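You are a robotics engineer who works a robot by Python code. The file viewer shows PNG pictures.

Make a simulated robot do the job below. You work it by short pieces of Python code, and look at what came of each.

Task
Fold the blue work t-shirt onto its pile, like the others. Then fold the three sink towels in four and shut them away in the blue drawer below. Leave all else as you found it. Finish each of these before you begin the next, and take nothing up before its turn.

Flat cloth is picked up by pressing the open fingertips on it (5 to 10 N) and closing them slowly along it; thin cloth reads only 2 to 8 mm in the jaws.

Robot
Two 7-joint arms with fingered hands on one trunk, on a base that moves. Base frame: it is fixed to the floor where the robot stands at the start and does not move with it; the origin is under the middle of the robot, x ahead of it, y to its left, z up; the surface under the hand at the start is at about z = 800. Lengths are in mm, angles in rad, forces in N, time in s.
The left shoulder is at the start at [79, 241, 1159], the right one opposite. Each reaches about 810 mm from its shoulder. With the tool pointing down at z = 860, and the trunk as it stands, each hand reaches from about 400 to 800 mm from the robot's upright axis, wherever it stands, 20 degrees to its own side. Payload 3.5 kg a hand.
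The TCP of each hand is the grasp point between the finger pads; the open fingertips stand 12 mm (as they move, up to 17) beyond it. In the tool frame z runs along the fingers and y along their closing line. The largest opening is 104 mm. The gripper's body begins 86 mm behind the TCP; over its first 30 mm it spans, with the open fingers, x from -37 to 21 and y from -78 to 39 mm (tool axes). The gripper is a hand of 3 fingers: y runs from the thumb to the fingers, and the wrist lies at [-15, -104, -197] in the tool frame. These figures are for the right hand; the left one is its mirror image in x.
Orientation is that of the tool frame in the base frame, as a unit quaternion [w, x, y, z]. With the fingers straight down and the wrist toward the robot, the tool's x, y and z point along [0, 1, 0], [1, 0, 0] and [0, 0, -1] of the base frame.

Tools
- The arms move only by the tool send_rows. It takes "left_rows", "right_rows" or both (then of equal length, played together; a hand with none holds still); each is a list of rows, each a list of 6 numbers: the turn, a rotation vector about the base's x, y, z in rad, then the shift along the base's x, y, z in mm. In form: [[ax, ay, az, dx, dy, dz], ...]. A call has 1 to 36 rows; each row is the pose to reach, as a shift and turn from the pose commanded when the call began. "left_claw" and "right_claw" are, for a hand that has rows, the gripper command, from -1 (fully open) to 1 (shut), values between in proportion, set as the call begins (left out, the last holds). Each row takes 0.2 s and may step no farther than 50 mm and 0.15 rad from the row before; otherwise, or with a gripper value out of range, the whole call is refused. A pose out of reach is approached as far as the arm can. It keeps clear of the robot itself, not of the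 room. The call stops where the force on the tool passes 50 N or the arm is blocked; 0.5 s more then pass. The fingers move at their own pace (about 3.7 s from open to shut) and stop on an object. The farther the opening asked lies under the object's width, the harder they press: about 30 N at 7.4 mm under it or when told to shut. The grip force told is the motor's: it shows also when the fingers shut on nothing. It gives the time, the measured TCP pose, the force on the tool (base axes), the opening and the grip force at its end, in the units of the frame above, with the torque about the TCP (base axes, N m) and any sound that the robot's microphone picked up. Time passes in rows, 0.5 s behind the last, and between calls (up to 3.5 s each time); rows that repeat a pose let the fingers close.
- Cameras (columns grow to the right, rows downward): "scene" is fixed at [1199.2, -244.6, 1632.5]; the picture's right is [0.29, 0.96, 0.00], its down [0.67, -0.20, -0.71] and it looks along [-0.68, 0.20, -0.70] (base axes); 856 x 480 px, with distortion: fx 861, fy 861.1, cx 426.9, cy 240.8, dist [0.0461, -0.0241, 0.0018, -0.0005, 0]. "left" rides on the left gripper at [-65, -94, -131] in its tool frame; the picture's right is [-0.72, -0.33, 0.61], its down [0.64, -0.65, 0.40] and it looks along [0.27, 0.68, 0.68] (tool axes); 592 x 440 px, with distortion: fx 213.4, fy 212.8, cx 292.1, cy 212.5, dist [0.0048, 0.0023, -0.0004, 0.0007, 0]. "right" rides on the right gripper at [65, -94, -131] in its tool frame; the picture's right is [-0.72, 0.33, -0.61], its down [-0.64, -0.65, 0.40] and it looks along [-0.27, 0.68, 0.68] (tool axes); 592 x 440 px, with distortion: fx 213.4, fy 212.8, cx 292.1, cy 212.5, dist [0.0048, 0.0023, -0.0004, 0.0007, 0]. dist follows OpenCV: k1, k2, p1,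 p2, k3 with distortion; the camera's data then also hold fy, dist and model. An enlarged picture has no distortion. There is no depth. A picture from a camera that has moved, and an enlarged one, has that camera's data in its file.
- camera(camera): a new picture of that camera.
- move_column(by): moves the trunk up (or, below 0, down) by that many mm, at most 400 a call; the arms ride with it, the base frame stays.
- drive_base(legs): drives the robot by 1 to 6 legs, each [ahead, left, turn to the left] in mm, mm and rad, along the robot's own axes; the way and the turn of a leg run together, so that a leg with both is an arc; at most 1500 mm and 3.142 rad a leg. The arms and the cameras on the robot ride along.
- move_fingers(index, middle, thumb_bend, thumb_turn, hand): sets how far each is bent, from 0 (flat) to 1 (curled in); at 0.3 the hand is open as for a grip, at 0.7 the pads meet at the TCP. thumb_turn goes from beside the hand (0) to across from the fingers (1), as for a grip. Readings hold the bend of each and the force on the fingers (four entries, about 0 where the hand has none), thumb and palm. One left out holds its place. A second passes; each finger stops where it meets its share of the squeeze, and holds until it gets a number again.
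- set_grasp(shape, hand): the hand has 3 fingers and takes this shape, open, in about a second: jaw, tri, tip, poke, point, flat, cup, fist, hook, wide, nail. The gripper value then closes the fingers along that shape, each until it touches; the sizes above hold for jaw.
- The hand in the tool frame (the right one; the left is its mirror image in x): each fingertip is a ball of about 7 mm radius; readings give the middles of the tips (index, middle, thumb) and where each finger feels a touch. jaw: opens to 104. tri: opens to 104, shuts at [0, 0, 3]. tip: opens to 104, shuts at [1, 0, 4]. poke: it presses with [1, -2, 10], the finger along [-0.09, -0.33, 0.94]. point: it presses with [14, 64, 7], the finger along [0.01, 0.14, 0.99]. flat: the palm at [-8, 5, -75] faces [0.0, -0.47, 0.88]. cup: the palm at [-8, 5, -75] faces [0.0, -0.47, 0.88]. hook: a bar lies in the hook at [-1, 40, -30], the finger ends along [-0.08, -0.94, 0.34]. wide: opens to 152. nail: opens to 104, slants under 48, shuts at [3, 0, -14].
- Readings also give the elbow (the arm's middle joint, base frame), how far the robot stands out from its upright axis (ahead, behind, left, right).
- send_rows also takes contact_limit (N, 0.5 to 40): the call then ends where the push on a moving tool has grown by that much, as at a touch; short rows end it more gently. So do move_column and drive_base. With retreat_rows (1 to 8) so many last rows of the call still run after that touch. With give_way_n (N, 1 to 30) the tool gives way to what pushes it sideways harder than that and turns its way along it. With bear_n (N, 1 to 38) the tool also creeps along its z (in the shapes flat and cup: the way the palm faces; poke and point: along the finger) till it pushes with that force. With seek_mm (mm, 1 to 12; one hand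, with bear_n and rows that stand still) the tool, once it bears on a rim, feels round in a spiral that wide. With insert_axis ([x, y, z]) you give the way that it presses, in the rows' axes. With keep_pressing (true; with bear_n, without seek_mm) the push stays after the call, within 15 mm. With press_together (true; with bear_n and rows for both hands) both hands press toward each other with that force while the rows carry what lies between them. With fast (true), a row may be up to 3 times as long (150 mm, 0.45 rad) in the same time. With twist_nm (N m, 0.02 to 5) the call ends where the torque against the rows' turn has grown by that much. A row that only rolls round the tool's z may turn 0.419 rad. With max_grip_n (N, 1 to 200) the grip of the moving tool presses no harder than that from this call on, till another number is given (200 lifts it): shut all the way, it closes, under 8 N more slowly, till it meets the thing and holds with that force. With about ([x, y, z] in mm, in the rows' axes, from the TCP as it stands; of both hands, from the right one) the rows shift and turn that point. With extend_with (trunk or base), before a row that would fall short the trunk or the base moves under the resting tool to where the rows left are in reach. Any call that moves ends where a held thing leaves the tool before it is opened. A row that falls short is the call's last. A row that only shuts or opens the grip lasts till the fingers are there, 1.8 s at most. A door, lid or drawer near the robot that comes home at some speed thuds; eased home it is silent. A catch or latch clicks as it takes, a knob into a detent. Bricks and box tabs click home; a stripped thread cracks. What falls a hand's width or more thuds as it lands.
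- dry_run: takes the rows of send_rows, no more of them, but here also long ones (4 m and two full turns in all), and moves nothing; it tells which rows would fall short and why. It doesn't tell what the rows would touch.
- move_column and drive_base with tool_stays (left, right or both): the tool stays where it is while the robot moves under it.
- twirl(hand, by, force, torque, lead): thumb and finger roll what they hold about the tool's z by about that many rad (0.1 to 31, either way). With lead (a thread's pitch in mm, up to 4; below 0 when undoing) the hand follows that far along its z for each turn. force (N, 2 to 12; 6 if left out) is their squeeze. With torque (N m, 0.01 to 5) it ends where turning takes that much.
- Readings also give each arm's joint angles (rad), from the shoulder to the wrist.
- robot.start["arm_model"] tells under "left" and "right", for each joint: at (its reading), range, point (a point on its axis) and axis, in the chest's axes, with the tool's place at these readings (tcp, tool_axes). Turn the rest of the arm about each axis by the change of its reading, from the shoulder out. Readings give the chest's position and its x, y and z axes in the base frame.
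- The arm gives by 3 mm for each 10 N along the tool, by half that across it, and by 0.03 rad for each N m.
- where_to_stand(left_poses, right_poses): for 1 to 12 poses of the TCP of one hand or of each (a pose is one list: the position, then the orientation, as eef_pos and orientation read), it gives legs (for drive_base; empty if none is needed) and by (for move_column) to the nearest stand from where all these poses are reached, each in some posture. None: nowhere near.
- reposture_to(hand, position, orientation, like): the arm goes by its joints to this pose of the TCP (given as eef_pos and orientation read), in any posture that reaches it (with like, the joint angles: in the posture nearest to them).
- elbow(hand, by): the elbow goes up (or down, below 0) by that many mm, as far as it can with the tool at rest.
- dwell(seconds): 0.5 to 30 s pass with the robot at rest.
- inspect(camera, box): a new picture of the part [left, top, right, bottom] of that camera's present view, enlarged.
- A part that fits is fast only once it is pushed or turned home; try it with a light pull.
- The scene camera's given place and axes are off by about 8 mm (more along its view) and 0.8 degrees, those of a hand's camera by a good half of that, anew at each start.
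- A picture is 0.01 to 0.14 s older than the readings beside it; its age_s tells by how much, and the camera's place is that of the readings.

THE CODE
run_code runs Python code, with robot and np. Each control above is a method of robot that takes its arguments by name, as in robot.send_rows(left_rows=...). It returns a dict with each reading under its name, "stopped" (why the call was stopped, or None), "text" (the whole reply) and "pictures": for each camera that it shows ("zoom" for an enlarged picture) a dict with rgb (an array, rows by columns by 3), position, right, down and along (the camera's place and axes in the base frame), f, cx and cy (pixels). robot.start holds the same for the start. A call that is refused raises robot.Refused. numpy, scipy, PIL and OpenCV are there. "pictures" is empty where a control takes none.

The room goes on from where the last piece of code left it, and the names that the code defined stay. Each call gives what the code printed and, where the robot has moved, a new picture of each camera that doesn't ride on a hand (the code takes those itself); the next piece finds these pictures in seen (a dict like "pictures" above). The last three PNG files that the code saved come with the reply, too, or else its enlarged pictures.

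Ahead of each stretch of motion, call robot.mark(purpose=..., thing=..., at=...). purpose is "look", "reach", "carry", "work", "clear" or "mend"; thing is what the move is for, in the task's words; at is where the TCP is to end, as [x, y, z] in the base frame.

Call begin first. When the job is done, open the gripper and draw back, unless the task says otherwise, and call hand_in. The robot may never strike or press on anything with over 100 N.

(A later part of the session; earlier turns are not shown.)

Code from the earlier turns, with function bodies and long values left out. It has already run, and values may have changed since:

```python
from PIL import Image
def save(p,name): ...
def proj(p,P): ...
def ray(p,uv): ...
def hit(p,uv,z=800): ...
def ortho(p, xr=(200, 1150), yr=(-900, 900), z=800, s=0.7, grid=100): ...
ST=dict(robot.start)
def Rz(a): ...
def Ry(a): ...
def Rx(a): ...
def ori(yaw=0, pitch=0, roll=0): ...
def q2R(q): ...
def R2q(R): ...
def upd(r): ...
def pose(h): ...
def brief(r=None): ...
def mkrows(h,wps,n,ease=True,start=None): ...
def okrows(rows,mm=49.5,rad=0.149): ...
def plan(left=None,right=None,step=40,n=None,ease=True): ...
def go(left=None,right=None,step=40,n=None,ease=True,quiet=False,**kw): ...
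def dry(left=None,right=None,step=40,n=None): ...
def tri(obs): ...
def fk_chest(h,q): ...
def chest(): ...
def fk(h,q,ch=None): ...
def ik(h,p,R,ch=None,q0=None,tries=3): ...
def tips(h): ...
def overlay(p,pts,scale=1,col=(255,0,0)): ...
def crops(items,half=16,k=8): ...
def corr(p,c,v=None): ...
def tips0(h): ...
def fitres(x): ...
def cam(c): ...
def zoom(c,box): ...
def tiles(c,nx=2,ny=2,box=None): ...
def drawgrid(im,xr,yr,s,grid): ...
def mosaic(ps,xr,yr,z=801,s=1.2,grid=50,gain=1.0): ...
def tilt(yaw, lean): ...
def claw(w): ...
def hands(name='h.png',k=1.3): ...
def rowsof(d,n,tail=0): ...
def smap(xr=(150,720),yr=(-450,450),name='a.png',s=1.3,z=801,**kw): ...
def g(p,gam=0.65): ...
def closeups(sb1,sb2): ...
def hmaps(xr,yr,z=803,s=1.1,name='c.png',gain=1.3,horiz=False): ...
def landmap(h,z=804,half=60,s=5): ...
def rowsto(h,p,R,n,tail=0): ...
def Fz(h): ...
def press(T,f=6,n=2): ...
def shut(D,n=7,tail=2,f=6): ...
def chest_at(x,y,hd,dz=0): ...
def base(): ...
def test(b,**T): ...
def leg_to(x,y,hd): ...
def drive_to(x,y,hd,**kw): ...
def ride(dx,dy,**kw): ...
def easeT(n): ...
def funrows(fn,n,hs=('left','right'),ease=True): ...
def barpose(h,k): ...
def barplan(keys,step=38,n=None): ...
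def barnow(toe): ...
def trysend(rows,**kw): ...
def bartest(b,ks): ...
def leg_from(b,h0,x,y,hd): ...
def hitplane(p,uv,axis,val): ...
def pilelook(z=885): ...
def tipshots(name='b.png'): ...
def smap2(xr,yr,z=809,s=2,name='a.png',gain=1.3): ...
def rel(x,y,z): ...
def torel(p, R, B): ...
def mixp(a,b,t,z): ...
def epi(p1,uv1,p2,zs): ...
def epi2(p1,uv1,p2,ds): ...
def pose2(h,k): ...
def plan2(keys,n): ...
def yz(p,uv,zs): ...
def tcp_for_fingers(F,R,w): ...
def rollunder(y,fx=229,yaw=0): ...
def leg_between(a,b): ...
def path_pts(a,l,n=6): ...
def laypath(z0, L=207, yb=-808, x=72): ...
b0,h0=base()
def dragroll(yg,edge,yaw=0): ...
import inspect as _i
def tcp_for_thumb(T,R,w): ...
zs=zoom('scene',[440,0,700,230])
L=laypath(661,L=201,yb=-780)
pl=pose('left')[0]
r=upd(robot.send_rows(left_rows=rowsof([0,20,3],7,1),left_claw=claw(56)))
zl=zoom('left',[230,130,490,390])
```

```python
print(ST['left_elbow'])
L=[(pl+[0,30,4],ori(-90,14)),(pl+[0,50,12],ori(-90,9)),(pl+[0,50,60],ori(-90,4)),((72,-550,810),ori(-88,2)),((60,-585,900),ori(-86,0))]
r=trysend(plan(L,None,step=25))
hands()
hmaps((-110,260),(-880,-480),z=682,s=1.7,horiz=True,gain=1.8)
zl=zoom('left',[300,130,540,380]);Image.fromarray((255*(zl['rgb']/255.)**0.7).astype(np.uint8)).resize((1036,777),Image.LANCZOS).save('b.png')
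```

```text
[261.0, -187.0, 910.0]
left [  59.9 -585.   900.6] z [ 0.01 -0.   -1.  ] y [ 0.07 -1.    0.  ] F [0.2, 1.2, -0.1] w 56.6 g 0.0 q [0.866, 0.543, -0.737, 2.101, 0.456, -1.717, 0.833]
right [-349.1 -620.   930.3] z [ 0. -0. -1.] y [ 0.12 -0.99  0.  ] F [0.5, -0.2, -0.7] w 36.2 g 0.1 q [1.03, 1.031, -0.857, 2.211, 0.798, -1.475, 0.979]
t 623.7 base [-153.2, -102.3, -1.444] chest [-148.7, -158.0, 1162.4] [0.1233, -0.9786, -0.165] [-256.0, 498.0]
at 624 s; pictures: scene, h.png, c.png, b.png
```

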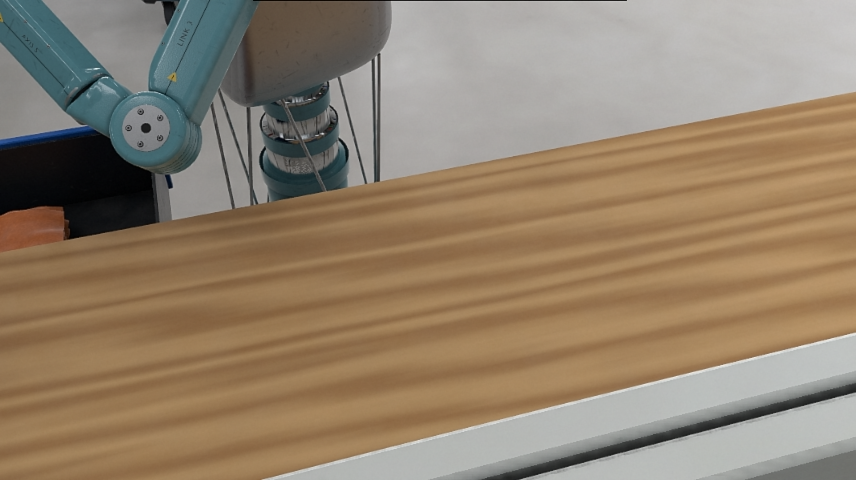

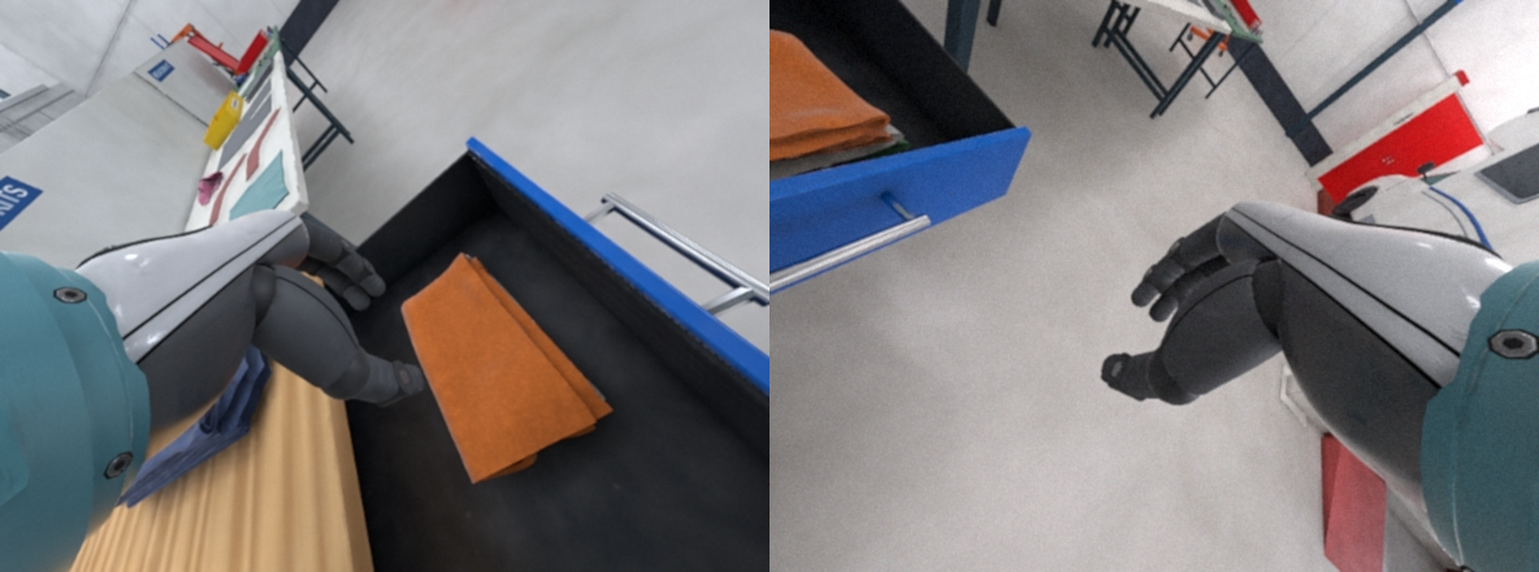

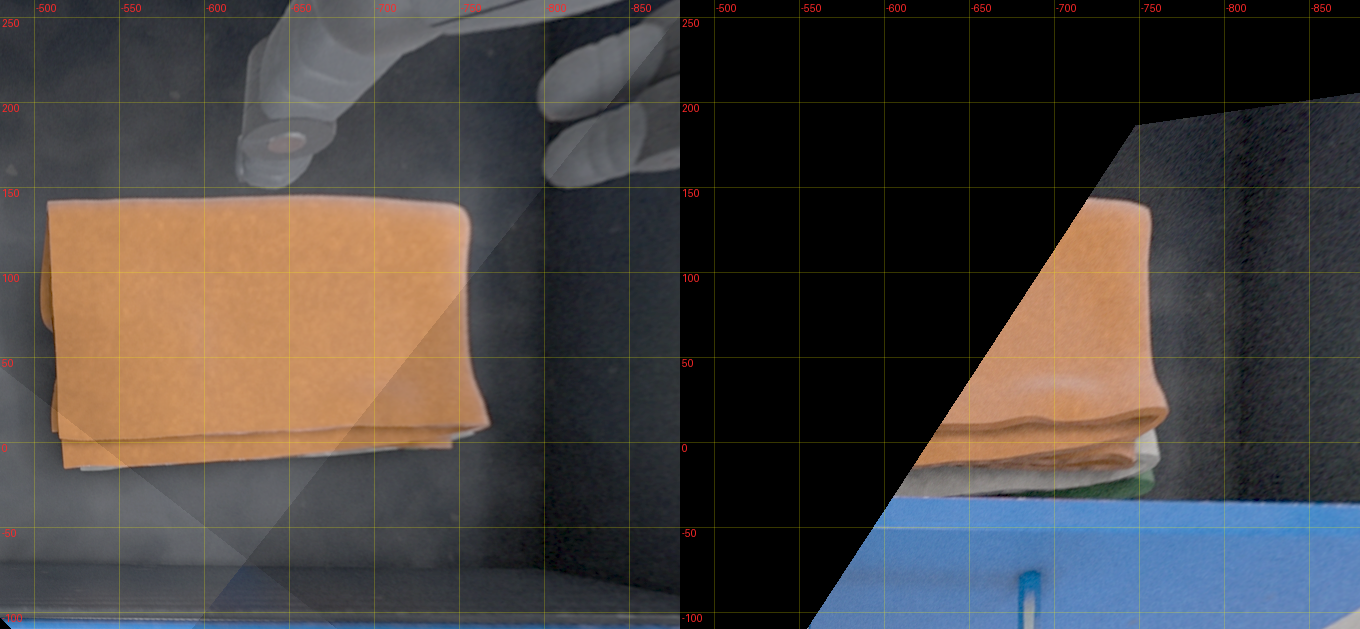

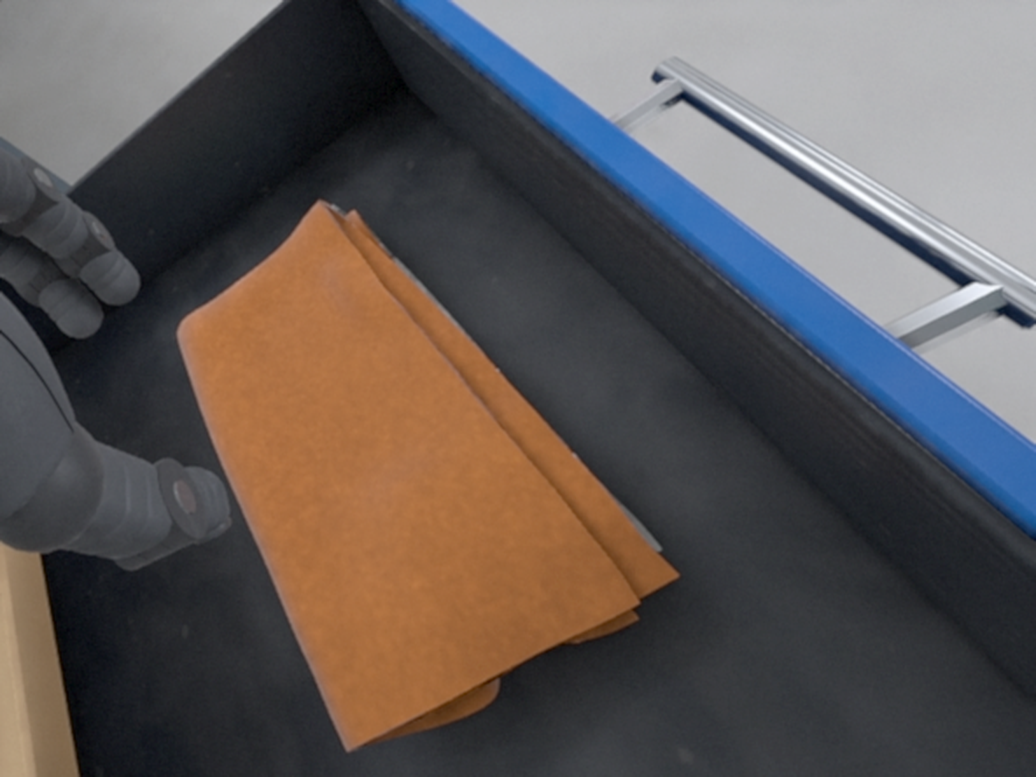

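```python
am=robot.start['arm_model']['right']
print({k:(v if k!='joints' else None) for k,v in am.items()} if isinstance(am,dict) else am)
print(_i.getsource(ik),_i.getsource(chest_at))
b=(-153,-102,-82.8)
test(b,left=[((-165,-600,715),ori(-90,0,10)),((20,-600,715),ori(-80,5,15)),((185,-600,715),ori(-70,15,20)),((-115,-490,700),ori(-85,10,25)),((233,-490,700),ori(-60,30,25))])
for b in [(-153,-102,-82.8),(-250,-150,-55),(-300,-190,-40),(-340,-250,-25)]:
    test(b,right=[((-160,-609,723),ori(-15,65)),((20,-609,723),ori(-15,65)),((205,-609,723),ori(-15,65)),((-115,-490,705),ori(-20,55)),((233,-490,705),ori(-20,55))])
```

```text
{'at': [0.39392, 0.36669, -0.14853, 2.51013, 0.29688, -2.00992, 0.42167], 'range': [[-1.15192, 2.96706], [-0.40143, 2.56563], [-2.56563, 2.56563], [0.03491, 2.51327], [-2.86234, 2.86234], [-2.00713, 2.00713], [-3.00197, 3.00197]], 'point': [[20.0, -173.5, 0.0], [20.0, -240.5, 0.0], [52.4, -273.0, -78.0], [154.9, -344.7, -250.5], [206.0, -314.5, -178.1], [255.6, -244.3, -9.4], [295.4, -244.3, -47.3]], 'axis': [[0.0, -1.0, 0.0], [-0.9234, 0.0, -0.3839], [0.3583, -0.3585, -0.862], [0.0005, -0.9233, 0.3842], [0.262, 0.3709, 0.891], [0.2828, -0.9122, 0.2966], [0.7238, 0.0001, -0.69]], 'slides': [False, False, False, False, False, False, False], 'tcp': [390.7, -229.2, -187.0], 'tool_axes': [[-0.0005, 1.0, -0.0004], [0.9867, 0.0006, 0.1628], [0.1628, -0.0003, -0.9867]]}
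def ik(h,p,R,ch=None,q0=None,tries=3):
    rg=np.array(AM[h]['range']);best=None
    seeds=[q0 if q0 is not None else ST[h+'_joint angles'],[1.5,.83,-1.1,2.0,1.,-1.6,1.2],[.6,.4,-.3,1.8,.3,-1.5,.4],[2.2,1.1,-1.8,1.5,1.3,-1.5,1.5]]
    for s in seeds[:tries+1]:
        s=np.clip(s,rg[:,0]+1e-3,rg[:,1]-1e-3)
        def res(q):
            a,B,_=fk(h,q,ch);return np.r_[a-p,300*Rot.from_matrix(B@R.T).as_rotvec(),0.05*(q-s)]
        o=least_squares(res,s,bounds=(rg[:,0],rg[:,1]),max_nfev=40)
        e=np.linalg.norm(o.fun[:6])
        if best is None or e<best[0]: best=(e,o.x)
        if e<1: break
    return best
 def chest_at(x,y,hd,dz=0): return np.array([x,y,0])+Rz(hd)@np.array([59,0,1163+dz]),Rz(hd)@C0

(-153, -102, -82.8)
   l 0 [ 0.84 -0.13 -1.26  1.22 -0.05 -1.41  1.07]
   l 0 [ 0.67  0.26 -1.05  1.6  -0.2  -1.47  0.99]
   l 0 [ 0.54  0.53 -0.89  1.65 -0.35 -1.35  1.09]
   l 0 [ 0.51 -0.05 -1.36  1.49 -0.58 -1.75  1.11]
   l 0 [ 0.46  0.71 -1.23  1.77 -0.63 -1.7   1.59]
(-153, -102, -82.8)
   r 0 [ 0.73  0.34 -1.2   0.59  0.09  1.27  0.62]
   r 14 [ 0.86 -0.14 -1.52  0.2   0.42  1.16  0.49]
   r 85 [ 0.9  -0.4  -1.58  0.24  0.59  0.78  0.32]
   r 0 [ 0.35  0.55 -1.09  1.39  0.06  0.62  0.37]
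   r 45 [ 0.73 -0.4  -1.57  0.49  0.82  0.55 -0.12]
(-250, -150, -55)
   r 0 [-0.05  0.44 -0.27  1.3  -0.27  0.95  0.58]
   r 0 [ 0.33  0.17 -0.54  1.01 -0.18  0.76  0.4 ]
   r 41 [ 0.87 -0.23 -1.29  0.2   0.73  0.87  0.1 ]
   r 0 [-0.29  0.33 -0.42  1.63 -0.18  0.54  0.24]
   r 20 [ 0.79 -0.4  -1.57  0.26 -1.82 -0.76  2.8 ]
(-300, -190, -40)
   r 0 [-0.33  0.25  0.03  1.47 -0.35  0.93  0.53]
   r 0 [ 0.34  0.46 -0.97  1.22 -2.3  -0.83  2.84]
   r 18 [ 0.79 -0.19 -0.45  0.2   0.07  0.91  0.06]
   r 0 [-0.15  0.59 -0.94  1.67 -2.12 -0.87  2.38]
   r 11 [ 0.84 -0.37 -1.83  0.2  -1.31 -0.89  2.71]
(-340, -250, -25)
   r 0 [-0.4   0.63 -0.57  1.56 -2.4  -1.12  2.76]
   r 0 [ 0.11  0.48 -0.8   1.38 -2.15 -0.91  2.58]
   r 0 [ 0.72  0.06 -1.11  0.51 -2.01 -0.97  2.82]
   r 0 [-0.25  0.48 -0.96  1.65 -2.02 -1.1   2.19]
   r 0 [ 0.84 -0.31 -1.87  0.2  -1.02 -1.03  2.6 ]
at 624 s; pictures: none, as the robot has not moved
```

```python
ch=chest_at(*b0) if False else chest_at(-153,-102,-82.8)
for yaw,pitch in [(-60,10),(-45,10),(-45,20),(-30,10),(-30,20),(-45,30),(-15,15),(-30,30)]:
    q=None;out=[]
    for x in (-190,-160,0,180):
        e,q=ik('left',np.array([x,-580,712.]),ori(yaw,pitch),ch,q0=q,tries=0);out.append(f'{e:.0f} {np.round(q,2)}')
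    print(yaw,pitch,*out,sep='\n    ')
pL=zoom('left',[440,130,592,260]);pR=zoom('right',[0,110,200,250])
Image.fromarray(np.hstack([pL['rgb'],pR['rgb'][:pL['rgb'].shape[0]]]) if pL['rgb'].shape[0]==pR['rgb'].shape[0] else pL['rgb']).save('b.png');print(pL['rgb'].shape,pR['rgb'].shape)
Image.fromarray(pR['rgb']).save('c.png')
```

```text
-60
    10
    0 [ 0.7  -0.32 -1.23  1.05 -0.42 -1.57  1.62]
    0 [ 0.65 -0.23 -1.19  1.19 -0.45 -1.58  1.56]
    0 [ 0.49  0.19 -0.95  1.66 -0.42 -1.5   1.34]
    0 [ 0.35  0.56 -0.63  1.79 -0.18 -1.21  1.17]
-45
    10
    8 [ 0.95 -0.4  -1.57  0.85  0.08 -1.7   2.03]
    0 [ 0.96 -0.32 -1.57  0.95  0.08 -1.73  2.03]
    0 [ 0.96  0.23 -1.52  1.53  0.07 -1.77  1.99]
    0 [ 0.88  0.71 -1.36  1.72  0.06 -1.49  1.85]
-45
    20
    23 [ 0.86 -0.4  -1.57  0.86 -0.16 -1.76  2.03]
    2 [ 0.87 -0.4  -1.57  0.81 -0.15 -1.75  2.03]
    0 [ 0.83  0.16 -1.46  1.46 -0.23 -1.82  1.92]
    0 [ 0.77  0.65 -1.33  1.71 -0.21 -1.55  1.87]
-30
    10
    34 [ 0.99 -0.4  -1.57  0.84  0.21 -1.8   2.22]
    14 [ 1.   -0.4  -1.57  0.79  0.22 -1.79  2.21]
    0 [ 1.02  0.11 -1.56  1.36  0.23 -1.88  2.2 ]
    0 [ 0.98  0.61 -1.44  1.62  0.19 -1.67  2.05]
-30
    20
    53 [ 0.92 -0.4  -1.57  0.86  0.01 -1.89  2.2 ]
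    32 [ 0.92 -0.4  -1.57  0.81  0.01 -1.88  2.2 ]
    0 [ 0.95  0.03 -1.56  1.25  0.02 -1.95  2.17]
    0 [ 0.9   0.54 -1.44  1.57 -0.03 -1.76  2.07]
-45
    30
    37 [ 0.78 -0.4  -1.57  0.84 -0.39 -1.8   2.03]
    17 [ 0.79 -0.4  -1.57  0.79 -0.38 -1.79  2.04]
    0 [ 0.81  0.1  -1.54  1.36 -0.39 -1.87  1.98]
    0 [ 0.89  0.61 -1.6   1.64 -0.29 -1.66  2.07]
-15
    15
    69 [ 1.01 -0.4  -1.57  0.83  0.3  -1.93  2.42]
    48 [ 1.02 -0.4  -1.57  0.78  0.3  -1.92  2.4 ]
    0 [ 1.04 -0.05 -1.57  1.07  0.31 -1.97  2.36]
    0 [ 1.03  0.46 -1.51  1.44  0.27 -1.84  2.25]
-30
    30
    72 [ 0.84 -0.4  -1.57  0.85 -0.21 -1.95  2.16]
    51 [ 0.85 -0.4  -1.57  0.8  -0.2  -1.94  2.17]
    0 [ 0.86 -0.06 -1.53  1.1  -0.23 -1.98  2.12]
    0 [ 0.92  0.47 -1.57  1.49 -0.14 -1.85  2.16]
(444, 592, 3) (444, 592, 3)
at 624 s; pictures: b.png, c.png
```

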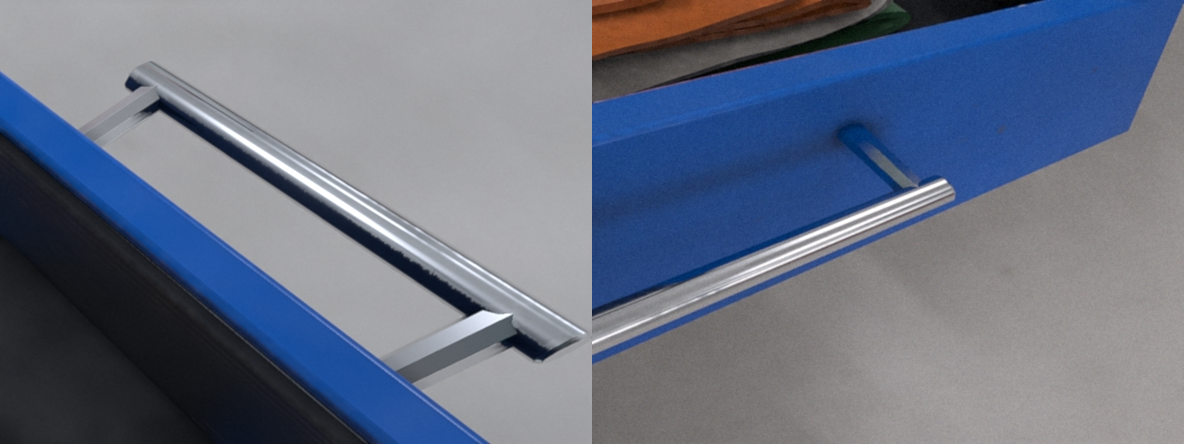

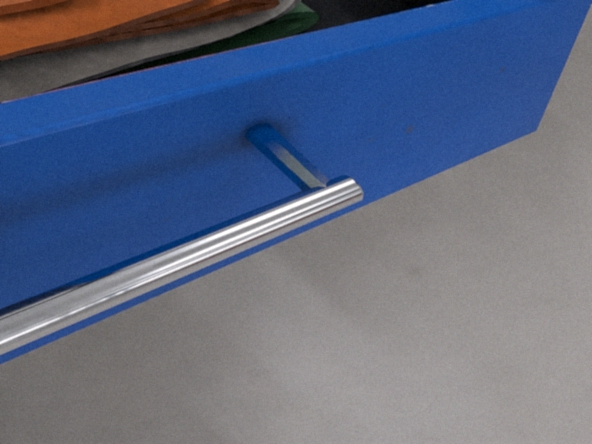

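```python
print(tri([(pL,(140,73)),(pR,(357,189))]), hit(pL,(563,347),727))
Ra=ori(-72,6,8);Rb=ori(-55,20,8)
L1=[((-90,-590,880),ori(-80,3,4)),((-172,-590,800),Ra),((-186,-588,735),Ra),((-182,-588,712),Ra)]
rows=plan(L1,None,step=30);print(len(rows['left_rows']));print(robot.dry_run(**rows)['text'])
L2=L1+[((0,-590,712),ori(-64,13,8)),((178,-592,712),Rb)]
rows2=plan(L2,None,step=35);print(len(rows2['left_rows']));print(robot.dry_run(**rows2)['text'])
for R in (Ra,Rb):
    pts={'tipM':(11,7,4),'tipI':(-6,7,4),'thumb':(0,-8,3),'midM':(12,22,-18),'knuck':(20,35,-50),'body1':(37,39,-86),'body2':(37,-78,-86),'body3':(37,39,-116),'cam':(-65,-94,-131),'wrist':(15,-104,-197)}
    print({k:tuple(int(t) for t in (R@np.array(v)).round()) for k,v in pts.items()})
```

```text
(array([-144.6833, -679.8757,  722.2611]), [array([-0.8, -0.6]), array([-0.6,  0.6])]) [-140.6385 -535.1922  727.    ]
13
every row is in reach
left fingertips at the last pose, as now bent (base frame): [[-176.0, -623.0, 710.0], [-159.0, -618.0, 713.0], [-192.0, -554.0, 705.0]]
22
every row is in reach
left fingertips at the last pose, as now bent (base frame): [[194.0, -623.0, 719.0], [208.0, -613.0, 721.0], [160.0, -564.0, 696.0]]
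{'tipM': (13, -3, -2), 'tipI': (-3, -9, -4), 'thumb': (-2, 7, -4), 'midM': (15, -16, 22), 'knuck': (21, -24, 56), 'body1': (33, -20, 94), 'body2': (-3, 90, 82), 'body3': (28, -19, 123), 'cam': (-111, 75, 110), 'wrist': (-50, 114, 185)}
{'tipM': (14, 0, 0), 'tipI': (0, -10, -2), 'thumb': (-3, 6, -6), 'midM': (16, -6, 26), 'knuck': (19, -5, 61), 'body1': (24, 9, 98), 'body2': (-40, 99, 58), 'body3': (14, 15, 126), 'cam': (-142, 59, 81), 'wrist': (-105, 128, 150)}
at 624 s; pictures: scene
```

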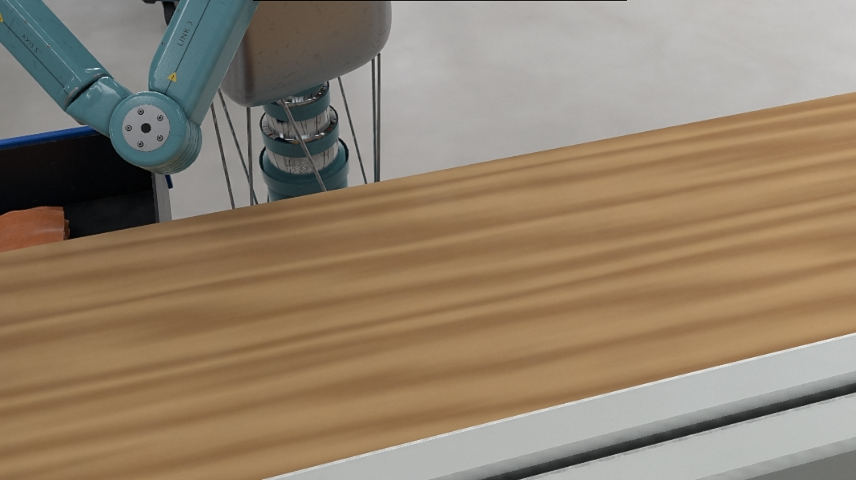

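```python
robot.mark(purpose='reach',thing='blue drawer',at=[-180,-592,706])
L1=[((-90,-590,875),ori(-80,3,4)),((-170,-591,800),Ra),((-186,-592,735),Ra),((-180,-592,706),Ra)]
r=trysend(plan(L1,None,step=28),left_claw=claw(6))
print(tips('left'),ST['left_elbow'])
hands()
```

```text
left [-179.9 -591.7  705.5] z [ 0.16 -0.05 -0.99] y [ 0.31 -0.95  0.1 ] F [-0.7, 0.8, -0.3] w 4.5 g 0.1 q [0.99, -0.25, -1.576, 1.028, 0.096, -1.515, 1.607]
right [-349.2 -620.   930.3] z [ 0. -0. -1.] y [ 0.12 -0.99  0.  ] F [1.2, -0.6, 0.4] w 36.2 g 0.1 q [1.03, 1.031, -0.857, 2.211, 0.798, -1.475, 0.979]
t 627.0 base [-153.2, -102.3, -1.444] chest [-148.8, -157.9, 1162.8] [0.1233, -0.9786, -0.1646] [-256.0, 498.0]
[[-181.8253 -603.4295  701.5538]
 [-166.2917 -597.8429  703.3719]
 [-183.1959 -582.2153  701.4138]] [17.0, -368.0, 965.9]
at 627 s; pictures: scene, h.png
```

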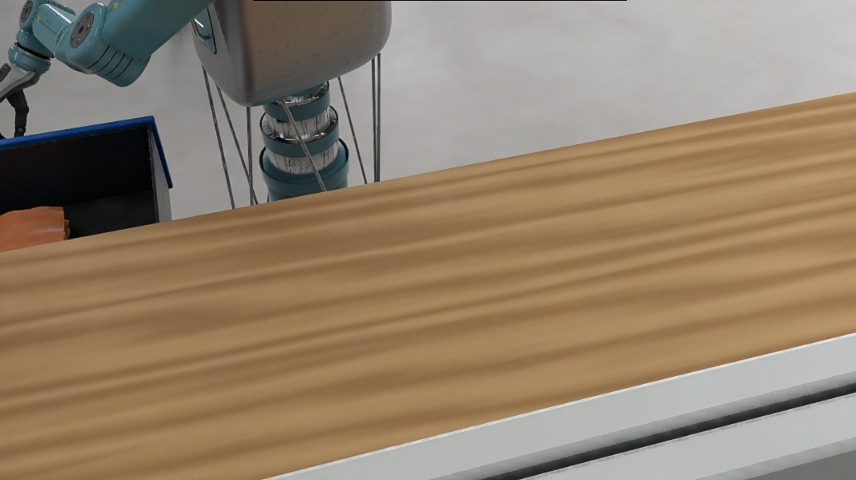

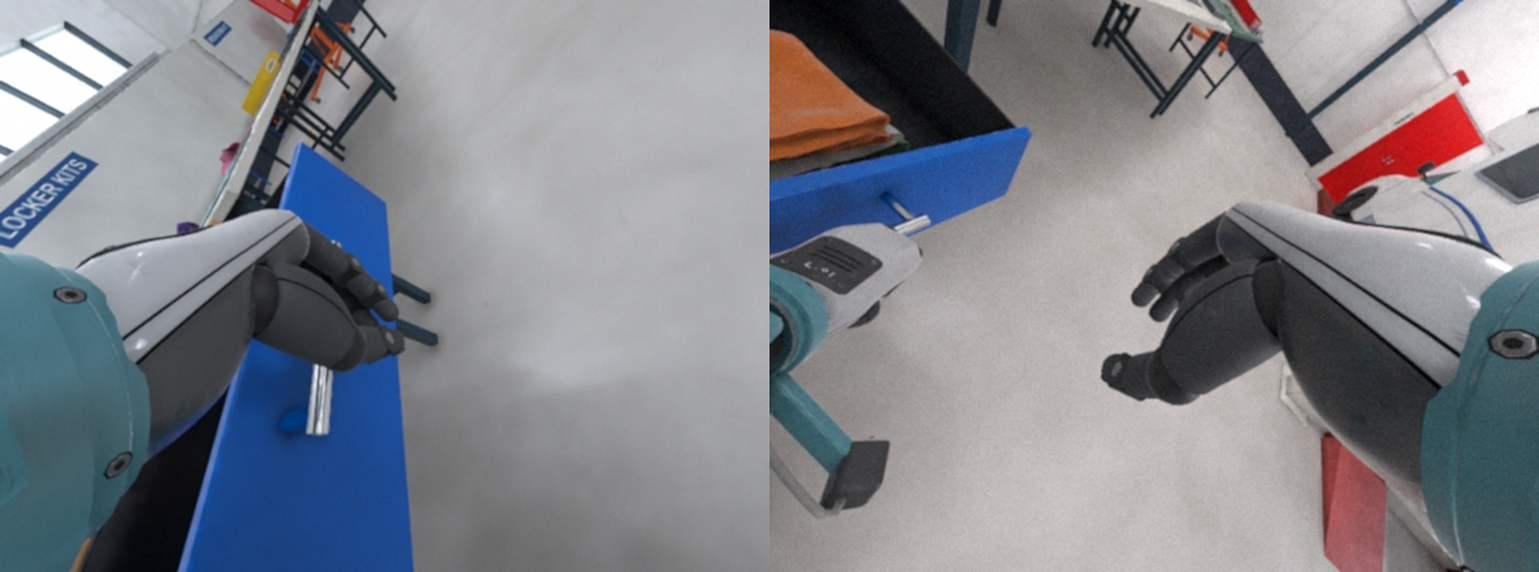

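```python
robot.mark(purpose='work',thing='blue drawer',at=[177,-596,706])
L2=[((-20,-594,706),ori(-64,12,8)),((145,-596,706),Rb)]
rows=plan(L2,None,n=20);print([round(x[3]) for x in rows['left_rows']])
r=trysend(rows)
print(tips('left'),ST['left_elbow'],ST['left_finger forces'],[l for l in r['text'].split('\n') if 'sound' in l or 'heard' in l])
hands()
```

```text
[9, 26, 43, 61, 78, 96, 113, 130, 148, 165, 182, 200, 217, 235, 252, 269, 287, 304, 318, 325]
left [ 135.8 -597.2  705.3] z [ 0.3  -0.2  -0.93] y [ 0.52 -0.78  0.34] F [-15.3, -3.2, -4.2] w 4.5 g 0.1 q [0.955, 0.545, -1.562, 1.609, -0.106, -1.559, 1.815]
right [-349.9 -620.4  930. ] z [ 0. -0. -1.] y [ 0.12 -0.99  0.  ] F [1.5, -0.3, -0.1] w 36.2 g 0.0 q [1.031, 1.033, -0.855, 2.213, 0.798, -1.477, 0.979]
t 631.5 base [-153.2, -102.3, -1.444] chest [-149.8, -158.6, 1162.2] [0.1234, -0.9785, -0.1655] [-256.0, 498.0]
[[ 137.471  -609.5442  704.001 ]
 [ 150.6793 -599.6249  705.7207]
 [ 130.7421 -588.8165  698.5181]] [247.0, -323.0, 967.0] [0.0, 14.5, 0.0, 0.1, 0.1, 0.0] []
at 632 s; pictures: scene, h.png
```

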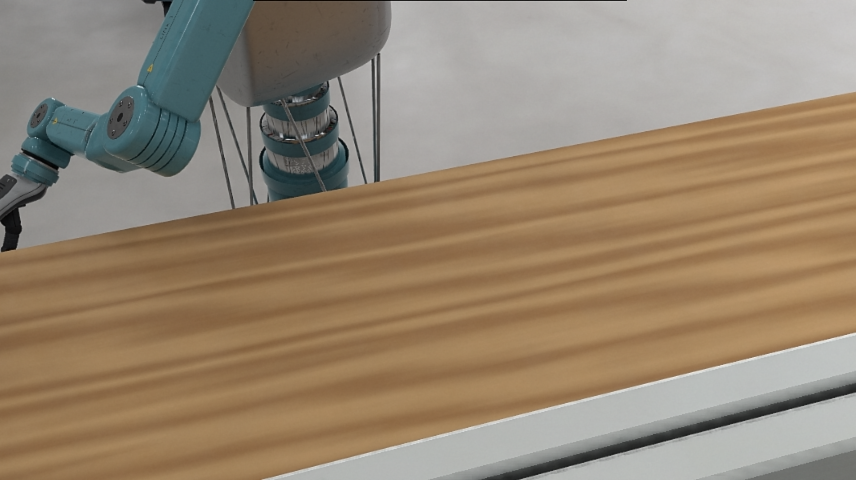

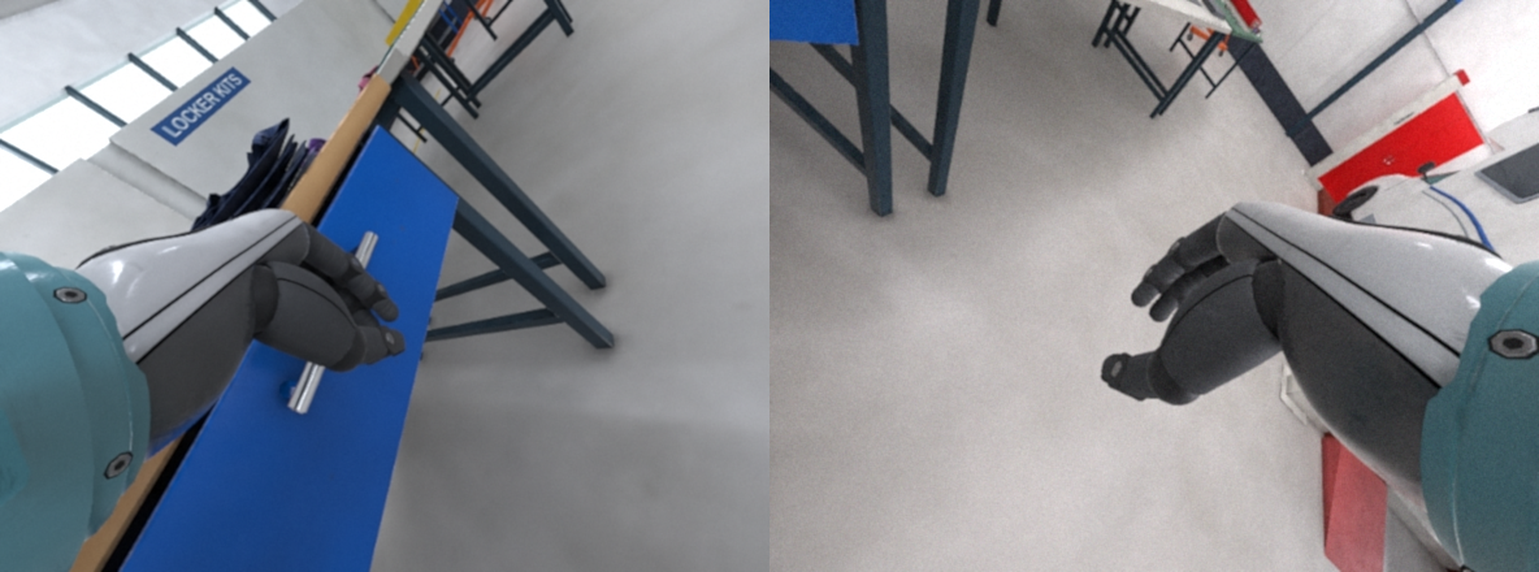

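```python
c=cam('left');print(hit(c,(371/1.3,234/1.3),724),hit(c,(298/1.3,411/1.3),724),hitplane(c,(371/1.3,234/1.3),1,-684),hitplane(c,(298/1.3,411/1.3),1,-539))
r=upd(robot.send_rows(left_rows=rowsof([52,-0.6,0],13),contact_limit=9));brief(r)
print(r['text'][:300]);print(ST['left_finger forces'],[l for l in r['text'].split('\n') if 'sound' in l or 'heard' in l])
c=cam('left');Image.fromarray(c['rgb']).resize((1184,880),Image.LANCZOS).save('b.png')
```

```text
[ 175.712  -687.2968  724.    ] [ 173.1756 -539.0409  724.    ] [ 171.7593 -684.      725.3838] [ 171.8148 -539.      724.483 ]
STOPPED: stopped in row 11 (left hand): the force on the tool changed by as much as was asked; the commanded pose now lies on the row's line, as far along as the tool got
left [ 165.4 -596.5  704.9] z [ 0.3  -0.2  -0.93] y [ 0.53 -0.78  0.34] F [-5.6, 1.2, -2.0] w 5.4 g 0.0 q [0.941, 0.616, -1.536, 1.623, -0.113, -1.499, 1.805]
right [-349.3 -620.1  930.2] z [ 0. -0. -1.] y [ 0.12 -0.99  0.  ] F [0.9, 0.1, 0.1] w 36.2 g 0.1 q [1.031, 1.033, -0.855, 2.213, 0.798, -1.477, 0.979]
t 634.2 base [-153.1, -102.2, -1.444] chest [-149.2, -158.1, 1162.2] [0.1239, -0.9784, -0.1652] [-256.0, 498.0]
clock: 634.2
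left_eef_pos: [165.4, -596.5, 704.9]
left_orientation: [0.143, 0.937, 0.298, 0.115]
left_contact_force: [-5.6, 1.2, -2.0]
left_moment: [-0.12, -0.11, -0.17]
left_grip_width: 5.4
left_grasp_force: 0.0
left_shape: jaw
left_bend: [0.67, 0.65, 0.68, 1.0]
left_finger forces: [0.0, 5.9, 0.0, 
[0.0, 5.9, 0.0, 0.1, 0.1, 0.0] ['heard: click']
at 634 s; pictures: scene, b.png
```

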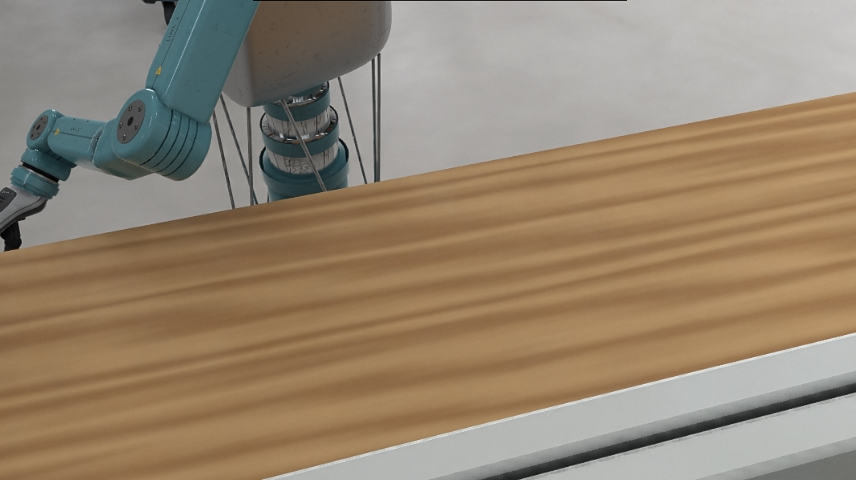

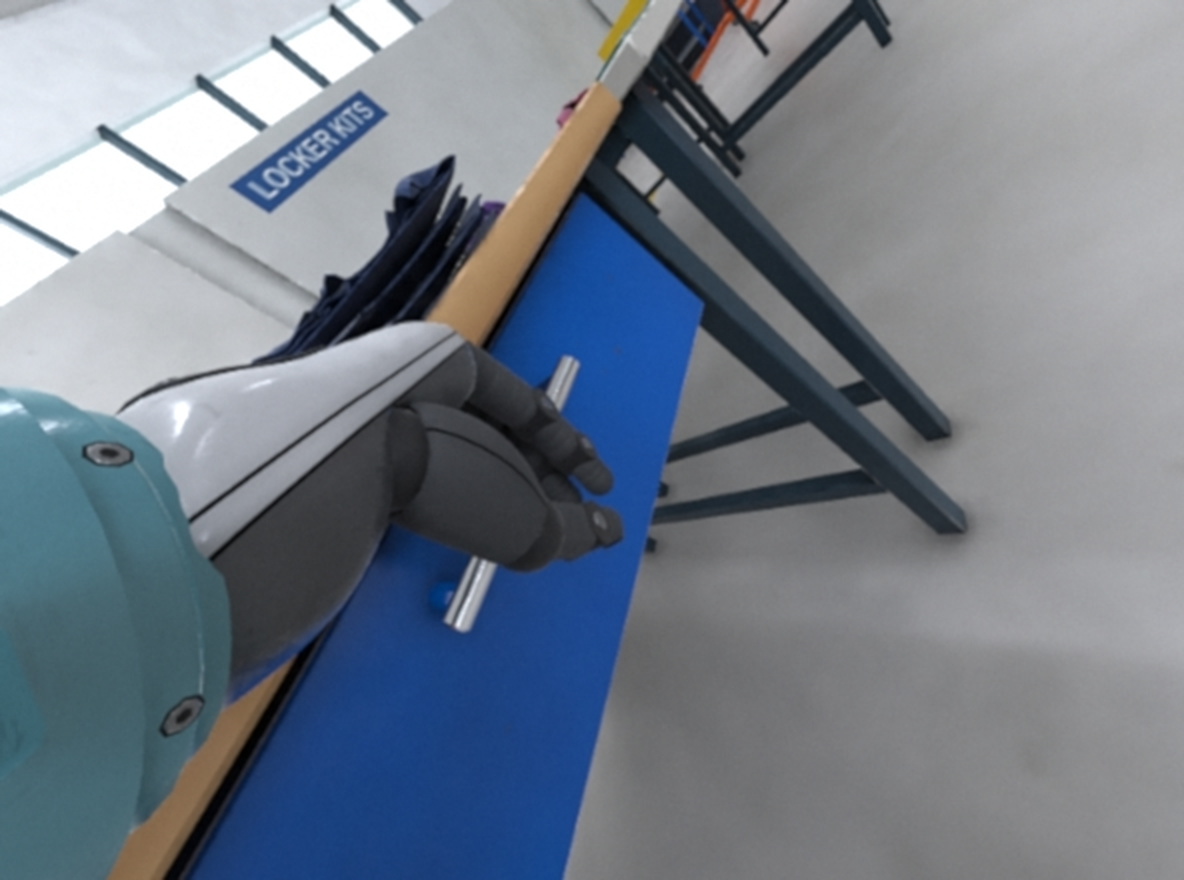

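```python
print(hitplane(c,(570/2,358/2),1,-684),hitplane(c,(457/2,625/2),1,-539))
robot.mark(purpose='clear',thing='blue drawer',at=[40,-580,950])
L=[((115,-594,712),Rb),((65,-588,800),ori(-56,15,5)),((40,-580,950),ori(-58,8,0))]
rows=plan(L,None,step=30);n=len(rows['left_rows']);rows['right_rows']=[[0,0,0,0,0,0]]*n
r=trysend(rows,left_claw=-1,right_claw=-1)
hands()
zl=zoom('left',[150,100,592,440]);Image.fromarray(zl['rgb']).resize((1184,888),Image.LANCZOS).save('b.png')
```

```text
[ 201.7296 -684.      725.8996] [ 166.7012 -539.      737.8664]
left [  44.  -579.2  951.6] z [ 0.09 -0.12 -0.99] y [ 0.54 -0.83  0.15] F [0.4, 0.7, -1.2] w 103.0 g 0.2 q [1.445, 0.525, -1.365, 2.128, 0.592, -2.012, 1.752]
right [-349.3 -619.9  930.5] z [ 0. -0. -1.] y [ 0.12 -0.99  0.  ] F [1.0, -0.1, -0.2] w 97.0 g 0.0 q [1.03, 1.031, -0.857, 2.211, 0.798, -1.475, 0.979]
t 637.0 base [-153.2, -102.3, -1.444] chest [-148.9, -157.7, 1162.8] [0.1233, -0.9787, -0.1644] [-256.0, 498.0]
at 638 s; pictures: scene, h.png, b.png
```

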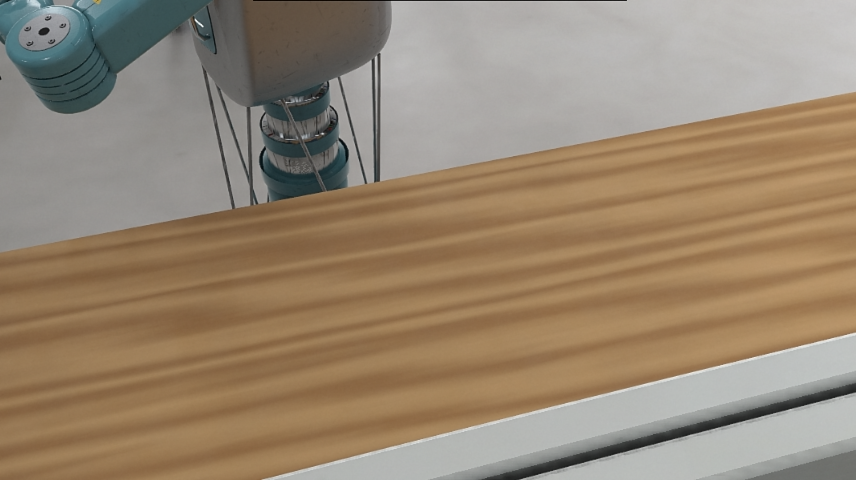

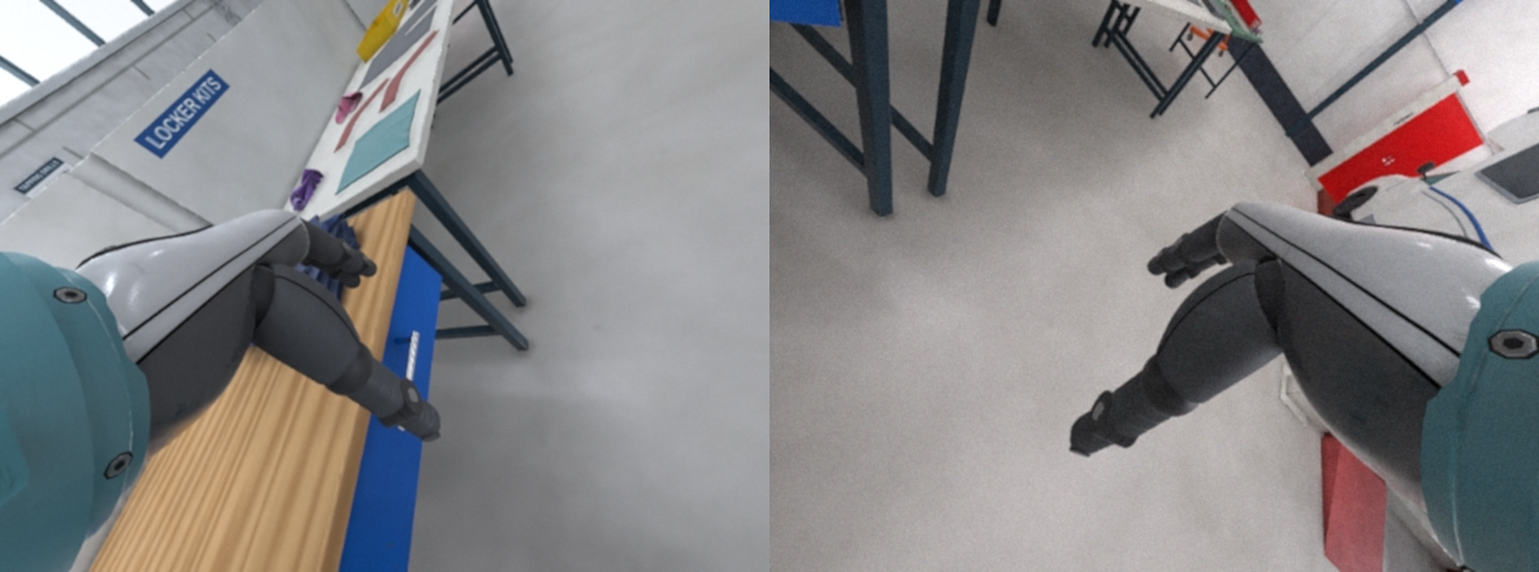

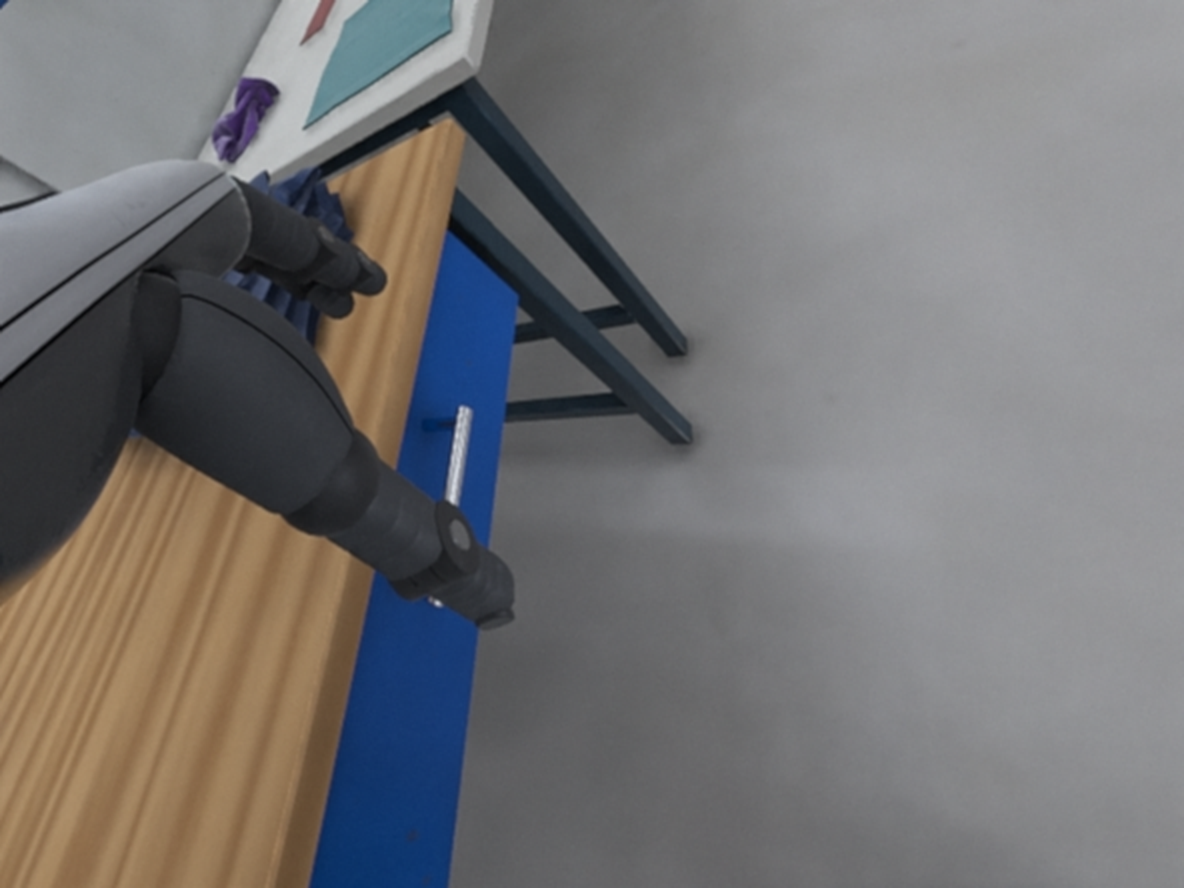

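```python
print(tri([(c,(570/2,358/2)),(zl,(465/2,407/2))]),hit(zl,(465/2,407/2),726))
```

```text
(array([ 199.1023, -681.8973,  726.7823]), [array([ 0., -0.]), array([-0.,  0.])]) [ 199.6724 -682.314   726.    ]
at 638 s; pictures: none, as the robot has not moved
```

Request:
hand_in()

```text
Handed in.
```

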